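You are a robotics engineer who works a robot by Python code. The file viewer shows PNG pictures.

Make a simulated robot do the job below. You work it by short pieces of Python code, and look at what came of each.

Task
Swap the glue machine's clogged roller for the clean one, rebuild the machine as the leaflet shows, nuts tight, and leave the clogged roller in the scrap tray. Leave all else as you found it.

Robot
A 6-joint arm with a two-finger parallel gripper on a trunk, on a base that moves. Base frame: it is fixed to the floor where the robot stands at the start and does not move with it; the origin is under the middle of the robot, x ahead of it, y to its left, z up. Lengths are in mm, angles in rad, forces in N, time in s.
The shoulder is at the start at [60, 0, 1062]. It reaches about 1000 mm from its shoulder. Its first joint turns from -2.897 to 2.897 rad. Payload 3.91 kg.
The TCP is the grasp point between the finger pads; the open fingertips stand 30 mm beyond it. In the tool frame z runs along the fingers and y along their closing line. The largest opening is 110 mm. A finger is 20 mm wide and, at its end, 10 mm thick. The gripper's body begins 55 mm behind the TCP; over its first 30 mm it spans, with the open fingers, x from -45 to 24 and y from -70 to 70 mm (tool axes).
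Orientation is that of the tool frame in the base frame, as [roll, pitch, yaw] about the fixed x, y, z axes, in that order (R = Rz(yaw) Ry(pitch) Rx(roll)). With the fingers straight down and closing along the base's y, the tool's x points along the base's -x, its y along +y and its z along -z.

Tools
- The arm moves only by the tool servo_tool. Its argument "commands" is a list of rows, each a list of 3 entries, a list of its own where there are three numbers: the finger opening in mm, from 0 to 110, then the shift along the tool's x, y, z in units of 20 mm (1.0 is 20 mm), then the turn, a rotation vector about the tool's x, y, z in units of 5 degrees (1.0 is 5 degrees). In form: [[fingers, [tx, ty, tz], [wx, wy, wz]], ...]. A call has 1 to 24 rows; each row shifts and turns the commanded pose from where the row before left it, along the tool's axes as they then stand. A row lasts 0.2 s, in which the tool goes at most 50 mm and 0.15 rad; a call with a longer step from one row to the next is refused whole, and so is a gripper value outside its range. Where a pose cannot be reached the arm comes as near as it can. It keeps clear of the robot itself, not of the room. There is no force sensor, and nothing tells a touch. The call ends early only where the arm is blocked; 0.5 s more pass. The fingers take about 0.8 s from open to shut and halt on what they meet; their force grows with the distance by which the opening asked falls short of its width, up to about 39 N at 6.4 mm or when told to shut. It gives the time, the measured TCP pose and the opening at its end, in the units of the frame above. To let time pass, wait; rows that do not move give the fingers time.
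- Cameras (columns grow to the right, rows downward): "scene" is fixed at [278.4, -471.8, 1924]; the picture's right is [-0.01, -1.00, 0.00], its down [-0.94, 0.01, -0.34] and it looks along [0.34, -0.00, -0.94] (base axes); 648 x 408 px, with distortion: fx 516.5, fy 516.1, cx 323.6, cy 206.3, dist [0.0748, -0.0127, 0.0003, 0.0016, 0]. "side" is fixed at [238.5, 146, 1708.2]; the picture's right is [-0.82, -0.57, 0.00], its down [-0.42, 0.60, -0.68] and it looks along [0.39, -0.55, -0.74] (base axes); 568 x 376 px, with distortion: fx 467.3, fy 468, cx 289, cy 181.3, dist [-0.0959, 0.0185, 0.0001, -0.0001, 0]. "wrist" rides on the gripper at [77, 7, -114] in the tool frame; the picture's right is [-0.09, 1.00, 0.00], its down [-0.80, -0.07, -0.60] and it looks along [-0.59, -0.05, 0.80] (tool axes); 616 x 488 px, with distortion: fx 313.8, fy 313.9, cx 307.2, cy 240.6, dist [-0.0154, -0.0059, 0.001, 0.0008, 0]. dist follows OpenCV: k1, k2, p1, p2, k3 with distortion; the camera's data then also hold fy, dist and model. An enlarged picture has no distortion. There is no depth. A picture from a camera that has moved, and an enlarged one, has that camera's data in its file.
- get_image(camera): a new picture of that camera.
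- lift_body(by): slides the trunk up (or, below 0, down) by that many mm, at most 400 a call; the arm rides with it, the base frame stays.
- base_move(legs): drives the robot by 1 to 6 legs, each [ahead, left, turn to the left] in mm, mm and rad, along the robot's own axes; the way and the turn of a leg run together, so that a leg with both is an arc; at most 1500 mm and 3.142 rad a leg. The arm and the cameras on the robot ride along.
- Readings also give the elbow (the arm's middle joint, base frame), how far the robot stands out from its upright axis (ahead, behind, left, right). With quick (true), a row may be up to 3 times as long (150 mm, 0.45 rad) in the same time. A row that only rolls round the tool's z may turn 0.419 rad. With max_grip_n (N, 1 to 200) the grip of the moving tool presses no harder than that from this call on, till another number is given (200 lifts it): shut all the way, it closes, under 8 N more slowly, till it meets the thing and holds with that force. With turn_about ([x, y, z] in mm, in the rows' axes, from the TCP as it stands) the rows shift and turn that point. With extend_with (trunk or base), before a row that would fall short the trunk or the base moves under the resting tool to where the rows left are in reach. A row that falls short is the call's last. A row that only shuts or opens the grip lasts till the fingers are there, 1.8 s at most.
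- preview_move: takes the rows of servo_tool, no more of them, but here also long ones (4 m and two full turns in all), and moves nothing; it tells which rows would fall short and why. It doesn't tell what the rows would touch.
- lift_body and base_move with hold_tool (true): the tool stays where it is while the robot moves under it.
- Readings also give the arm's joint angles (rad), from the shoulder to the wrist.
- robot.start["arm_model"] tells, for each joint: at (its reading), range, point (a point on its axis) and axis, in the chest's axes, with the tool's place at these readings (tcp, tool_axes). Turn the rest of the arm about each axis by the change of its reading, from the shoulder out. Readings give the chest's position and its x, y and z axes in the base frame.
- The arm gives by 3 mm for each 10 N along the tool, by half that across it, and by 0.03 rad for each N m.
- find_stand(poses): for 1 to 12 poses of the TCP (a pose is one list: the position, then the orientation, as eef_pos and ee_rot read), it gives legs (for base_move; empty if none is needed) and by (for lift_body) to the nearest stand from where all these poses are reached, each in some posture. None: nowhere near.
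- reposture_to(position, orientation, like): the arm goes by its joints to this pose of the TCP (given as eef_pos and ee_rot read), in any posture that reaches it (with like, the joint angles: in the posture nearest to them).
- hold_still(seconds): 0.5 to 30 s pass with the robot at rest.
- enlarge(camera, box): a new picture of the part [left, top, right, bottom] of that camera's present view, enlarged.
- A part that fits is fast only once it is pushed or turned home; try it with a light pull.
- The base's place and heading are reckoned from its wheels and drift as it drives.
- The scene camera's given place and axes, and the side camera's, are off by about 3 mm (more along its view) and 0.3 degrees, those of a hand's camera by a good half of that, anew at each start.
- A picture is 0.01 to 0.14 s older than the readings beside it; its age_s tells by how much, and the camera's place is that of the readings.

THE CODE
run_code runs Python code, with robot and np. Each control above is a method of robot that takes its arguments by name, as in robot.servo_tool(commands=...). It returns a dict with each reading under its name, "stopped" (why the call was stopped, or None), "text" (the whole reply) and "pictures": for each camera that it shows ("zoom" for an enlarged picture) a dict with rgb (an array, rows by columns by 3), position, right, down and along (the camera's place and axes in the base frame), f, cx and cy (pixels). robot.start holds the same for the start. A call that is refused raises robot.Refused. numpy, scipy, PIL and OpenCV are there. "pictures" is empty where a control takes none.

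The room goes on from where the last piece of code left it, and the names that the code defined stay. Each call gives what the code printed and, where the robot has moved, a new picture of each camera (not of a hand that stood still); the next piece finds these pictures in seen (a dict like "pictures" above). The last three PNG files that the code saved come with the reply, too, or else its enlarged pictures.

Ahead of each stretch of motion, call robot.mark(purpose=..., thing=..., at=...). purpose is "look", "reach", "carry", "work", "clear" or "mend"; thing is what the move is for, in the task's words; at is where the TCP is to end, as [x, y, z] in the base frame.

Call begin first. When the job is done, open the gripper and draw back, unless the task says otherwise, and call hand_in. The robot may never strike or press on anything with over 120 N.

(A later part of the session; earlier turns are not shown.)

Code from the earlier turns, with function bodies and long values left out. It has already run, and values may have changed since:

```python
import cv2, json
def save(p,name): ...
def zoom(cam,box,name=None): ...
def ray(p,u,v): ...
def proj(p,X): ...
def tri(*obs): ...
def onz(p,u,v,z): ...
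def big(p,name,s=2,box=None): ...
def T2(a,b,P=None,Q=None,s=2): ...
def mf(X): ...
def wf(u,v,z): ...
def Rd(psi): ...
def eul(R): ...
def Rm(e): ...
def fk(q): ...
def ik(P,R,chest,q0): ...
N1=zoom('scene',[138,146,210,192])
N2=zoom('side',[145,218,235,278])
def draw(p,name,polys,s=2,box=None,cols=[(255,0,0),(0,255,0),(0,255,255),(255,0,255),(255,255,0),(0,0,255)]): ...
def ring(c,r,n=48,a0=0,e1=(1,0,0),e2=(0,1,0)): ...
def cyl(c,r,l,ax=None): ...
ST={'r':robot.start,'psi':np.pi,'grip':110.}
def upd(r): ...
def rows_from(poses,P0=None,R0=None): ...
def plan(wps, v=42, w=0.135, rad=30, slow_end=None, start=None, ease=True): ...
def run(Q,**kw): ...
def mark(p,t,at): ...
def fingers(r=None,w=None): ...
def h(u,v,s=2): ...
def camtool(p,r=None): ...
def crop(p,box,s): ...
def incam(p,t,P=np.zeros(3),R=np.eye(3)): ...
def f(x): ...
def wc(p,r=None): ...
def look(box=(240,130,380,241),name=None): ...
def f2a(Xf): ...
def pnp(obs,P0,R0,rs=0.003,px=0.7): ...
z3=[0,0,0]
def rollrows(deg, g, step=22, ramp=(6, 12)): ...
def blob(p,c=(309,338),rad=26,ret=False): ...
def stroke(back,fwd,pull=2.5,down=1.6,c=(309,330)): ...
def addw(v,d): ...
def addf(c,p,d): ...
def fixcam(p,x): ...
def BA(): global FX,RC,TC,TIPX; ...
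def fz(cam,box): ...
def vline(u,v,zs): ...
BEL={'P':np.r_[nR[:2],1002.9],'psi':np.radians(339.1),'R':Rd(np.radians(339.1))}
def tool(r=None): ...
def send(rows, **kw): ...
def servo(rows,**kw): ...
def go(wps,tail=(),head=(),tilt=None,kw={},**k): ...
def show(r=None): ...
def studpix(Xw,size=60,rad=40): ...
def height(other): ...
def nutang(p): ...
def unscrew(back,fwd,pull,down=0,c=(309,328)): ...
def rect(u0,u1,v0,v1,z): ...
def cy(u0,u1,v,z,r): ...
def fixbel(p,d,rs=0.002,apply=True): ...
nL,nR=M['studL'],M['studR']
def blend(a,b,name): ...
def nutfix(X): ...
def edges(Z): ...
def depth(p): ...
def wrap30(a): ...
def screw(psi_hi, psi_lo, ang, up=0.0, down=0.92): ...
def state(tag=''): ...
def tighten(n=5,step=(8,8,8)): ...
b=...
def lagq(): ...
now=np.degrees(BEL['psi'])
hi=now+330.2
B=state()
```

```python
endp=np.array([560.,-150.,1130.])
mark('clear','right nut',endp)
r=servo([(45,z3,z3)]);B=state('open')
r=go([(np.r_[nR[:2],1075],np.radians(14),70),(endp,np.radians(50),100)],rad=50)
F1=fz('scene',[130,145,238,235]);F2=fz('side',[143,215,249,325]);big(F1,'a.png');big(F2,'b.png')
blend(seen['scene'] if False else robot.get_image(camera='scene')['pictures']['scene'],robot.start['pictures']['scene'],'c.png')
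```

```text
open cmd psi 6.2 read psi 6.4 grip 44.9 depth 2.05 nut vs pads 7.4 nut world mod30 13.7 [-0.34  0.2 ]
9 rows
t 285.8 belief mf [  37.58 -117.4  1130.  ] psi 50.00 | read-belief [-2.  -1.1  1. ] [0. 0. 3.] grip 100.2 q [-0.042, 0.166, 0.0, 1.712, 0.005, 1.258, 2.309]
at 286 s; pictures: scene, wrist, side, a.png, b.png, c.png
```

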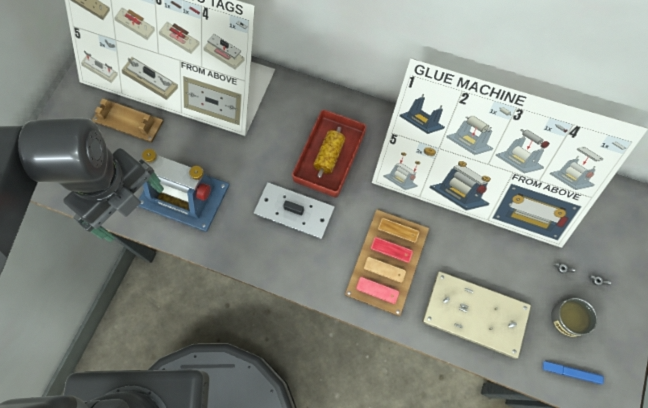

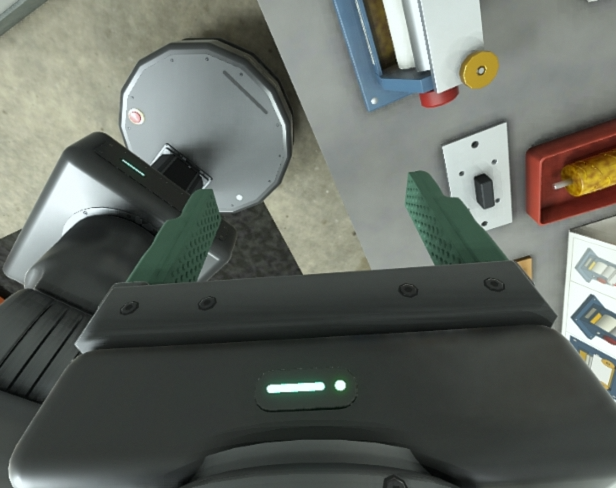

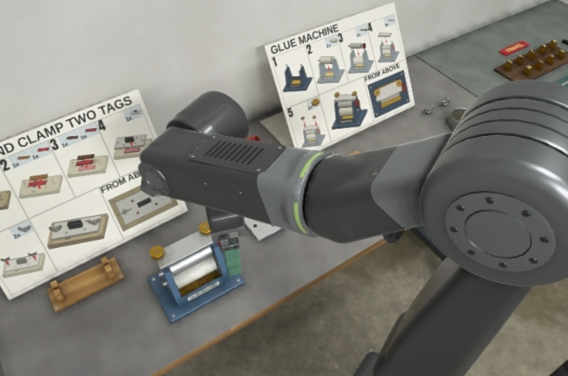

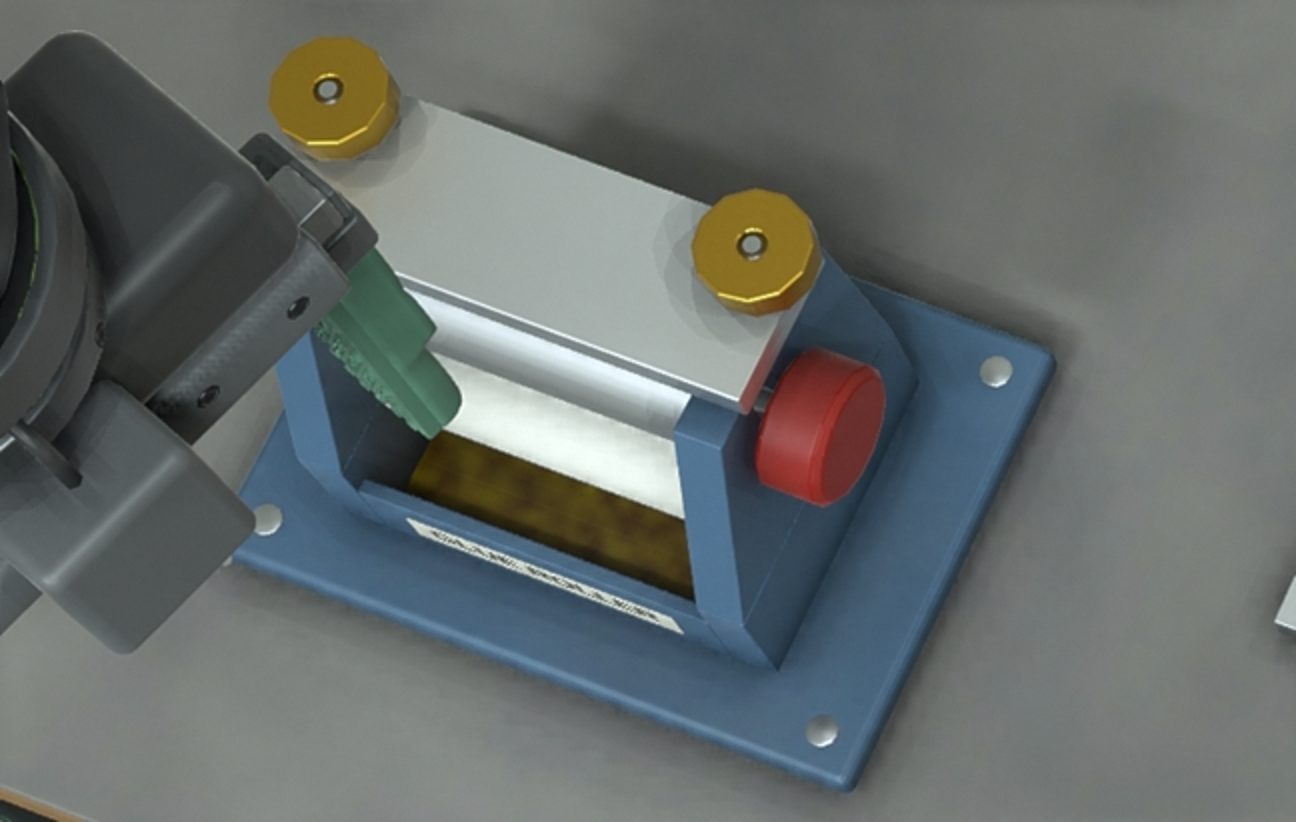

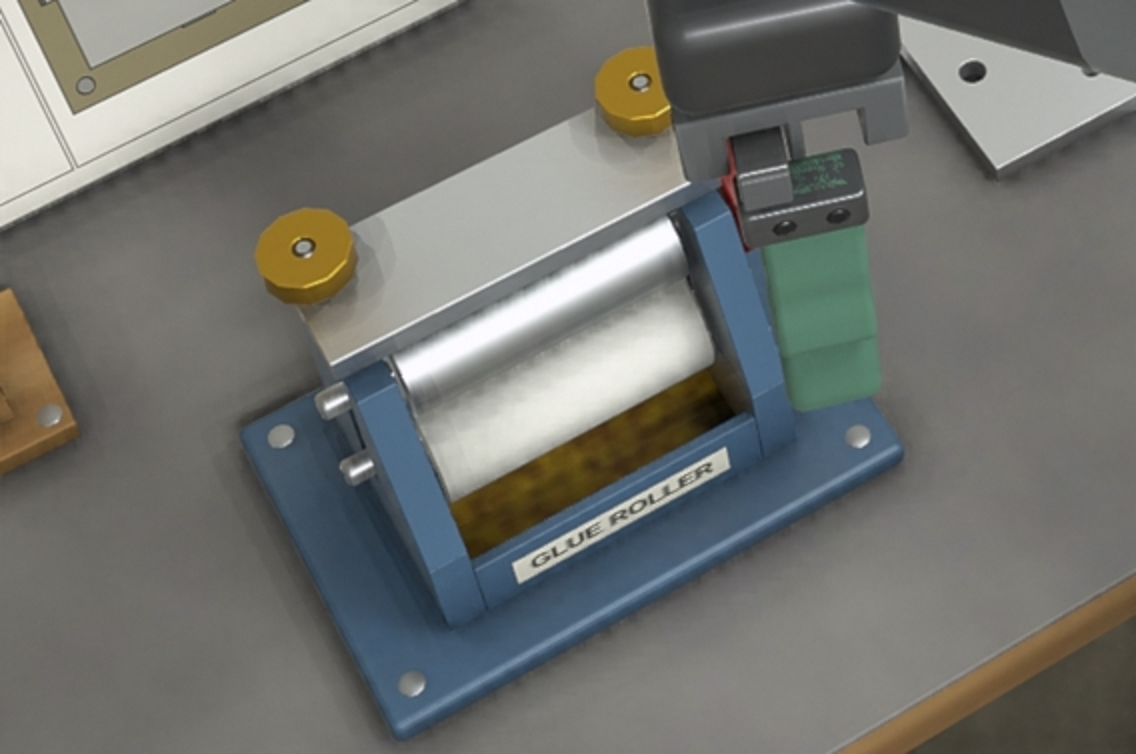

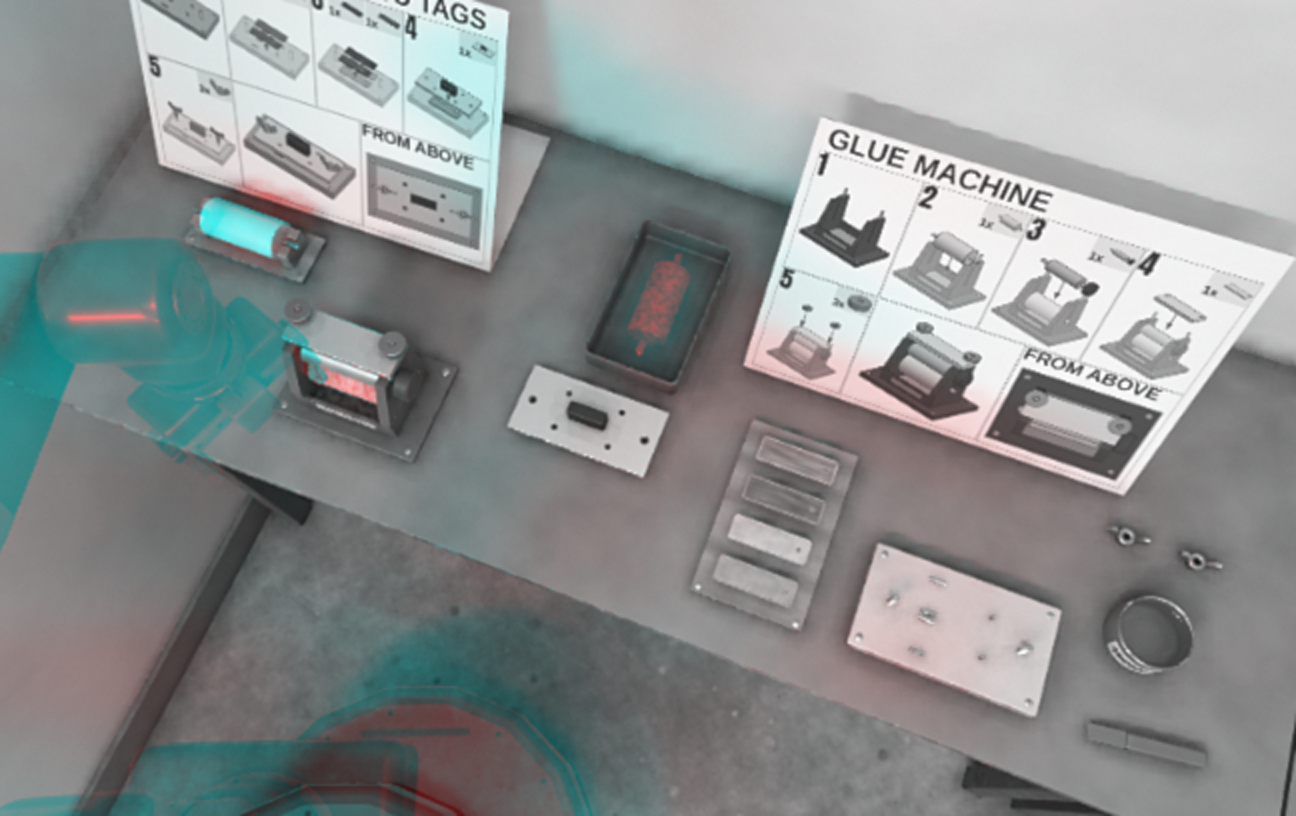

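```python
big(B,'a.png')
n1=zoom('scene',[138,146,210,192]);n2=zoom('side',[145,218,235,278])
blend(n1,N1,'b.png');blend(n2,N2,'c.png')
def yc(p,c,R=75):
    im=np.asarray(p['rgb']).astype(float);y,x=np.mgrid[:im.shape[0],:im.shape[1]]
    m=((im[...,0]-im[...,2])/(im.sum(2)+30)>0.14)&(im[...,1]>0.55*im[...,0])&((x-c[0])**2+(y-c[1])**2<R*R)
    cs,_=cv2.findContours(m.astype(np.uint8),cv2.RETR_EXTERNAL,cv2.CHAIN_APPROX_NONE);k=cv2.convexHull(max(cs,key=cv2.contourArea));mm=cv2.moments(k);return np.array([mm['m10'],mm['m01']])/mm['m00']
for nm,a,b,c in (('L scene',N1,n1,(106,86)),('R scene',N1,n1,(519,237)),('L side',N2,n2,(78,217))): print(nm,'shift px',yc(b,c)-yc(a,c))
```

```text
L scene shift px [0.34 0.41]
R scene shift px [0.24 0.28]
L side shift px [0.16 0.45]
at 286 s; pictures: a.png, b.png, c.png
```

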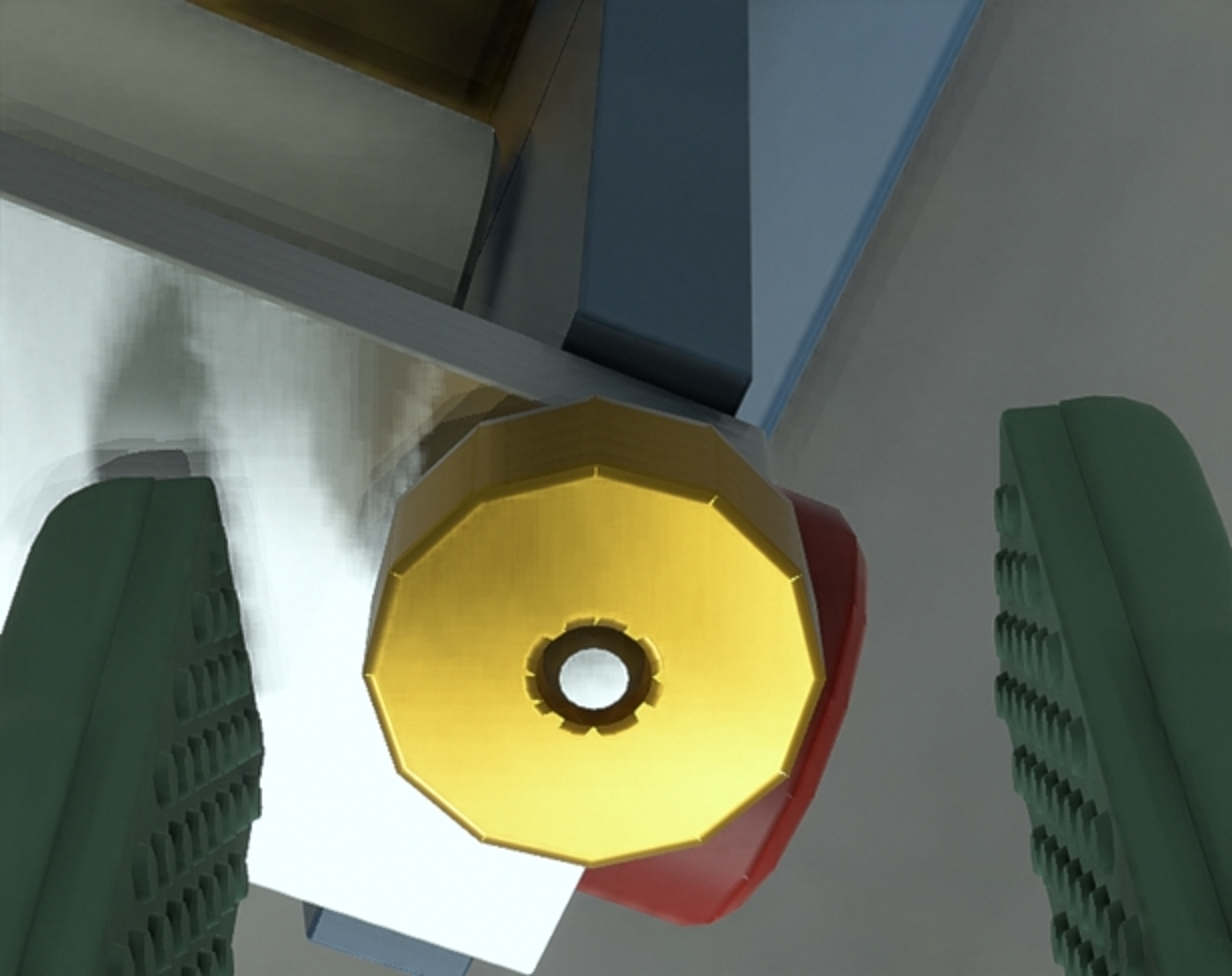

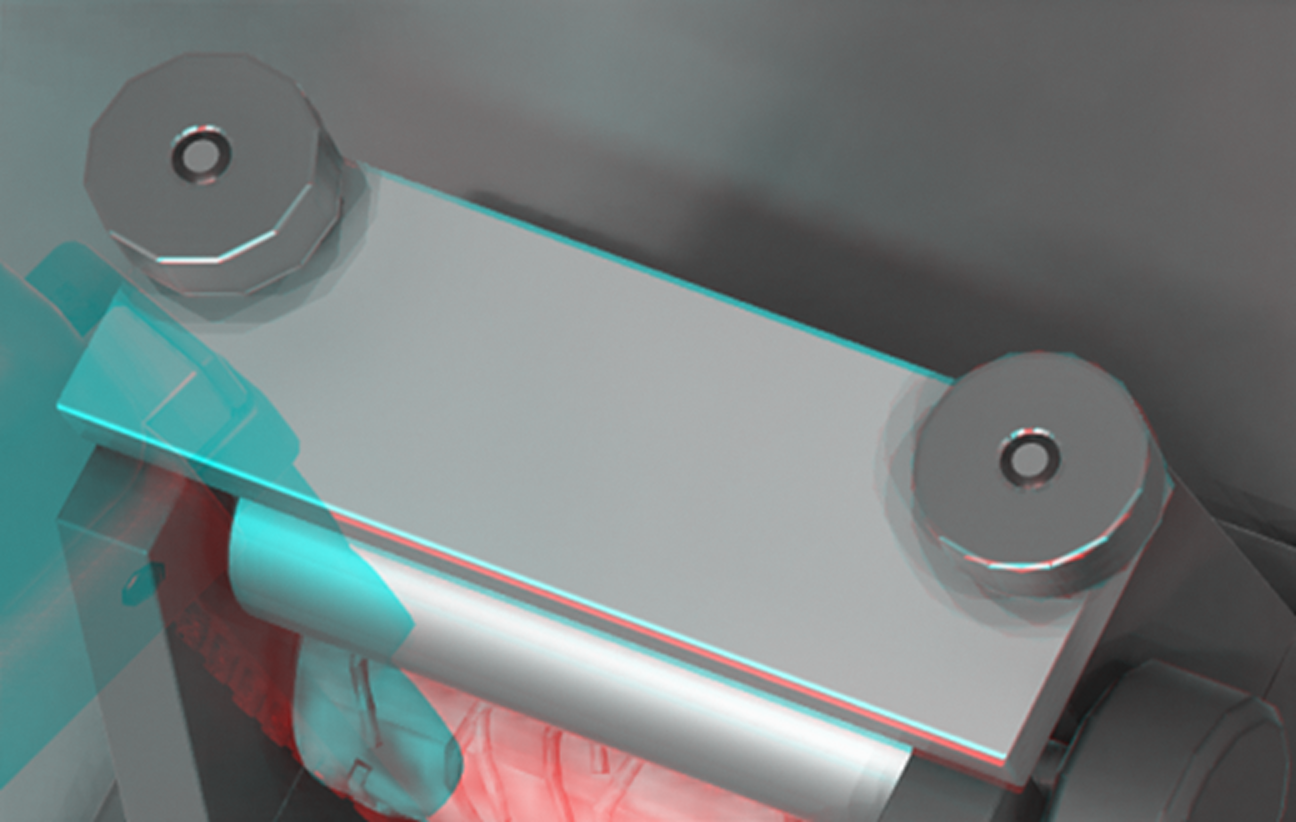

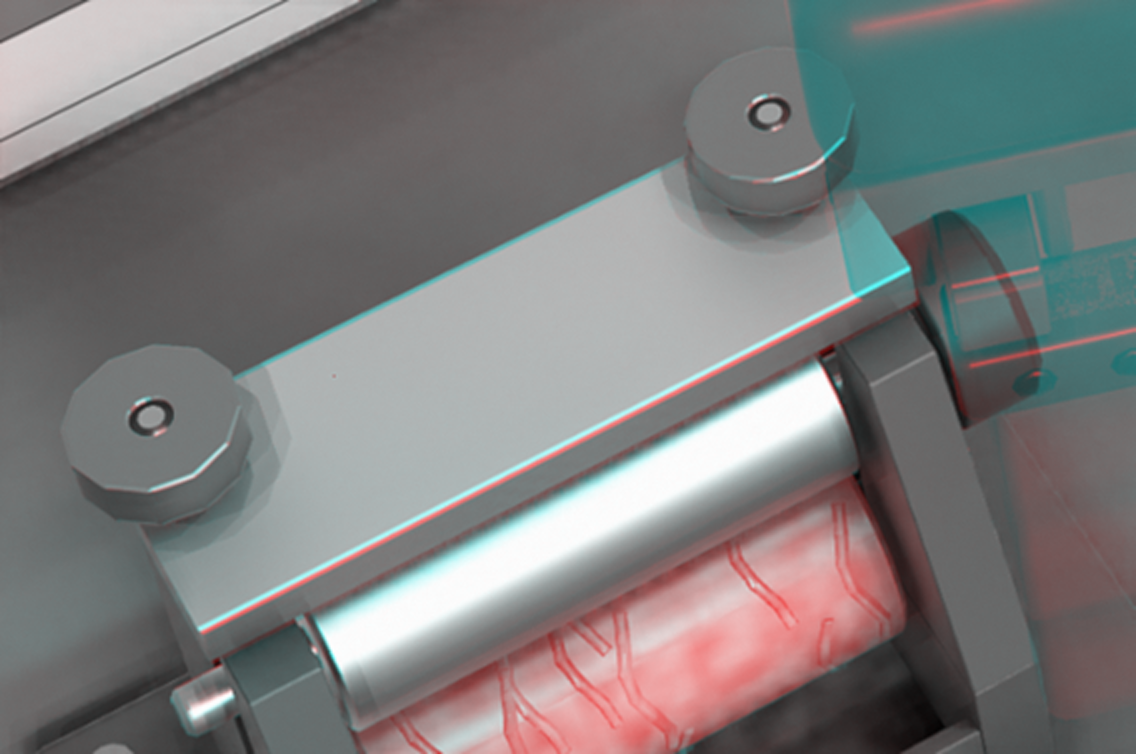

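Request:
hand_in()

```text
Handed in.
```

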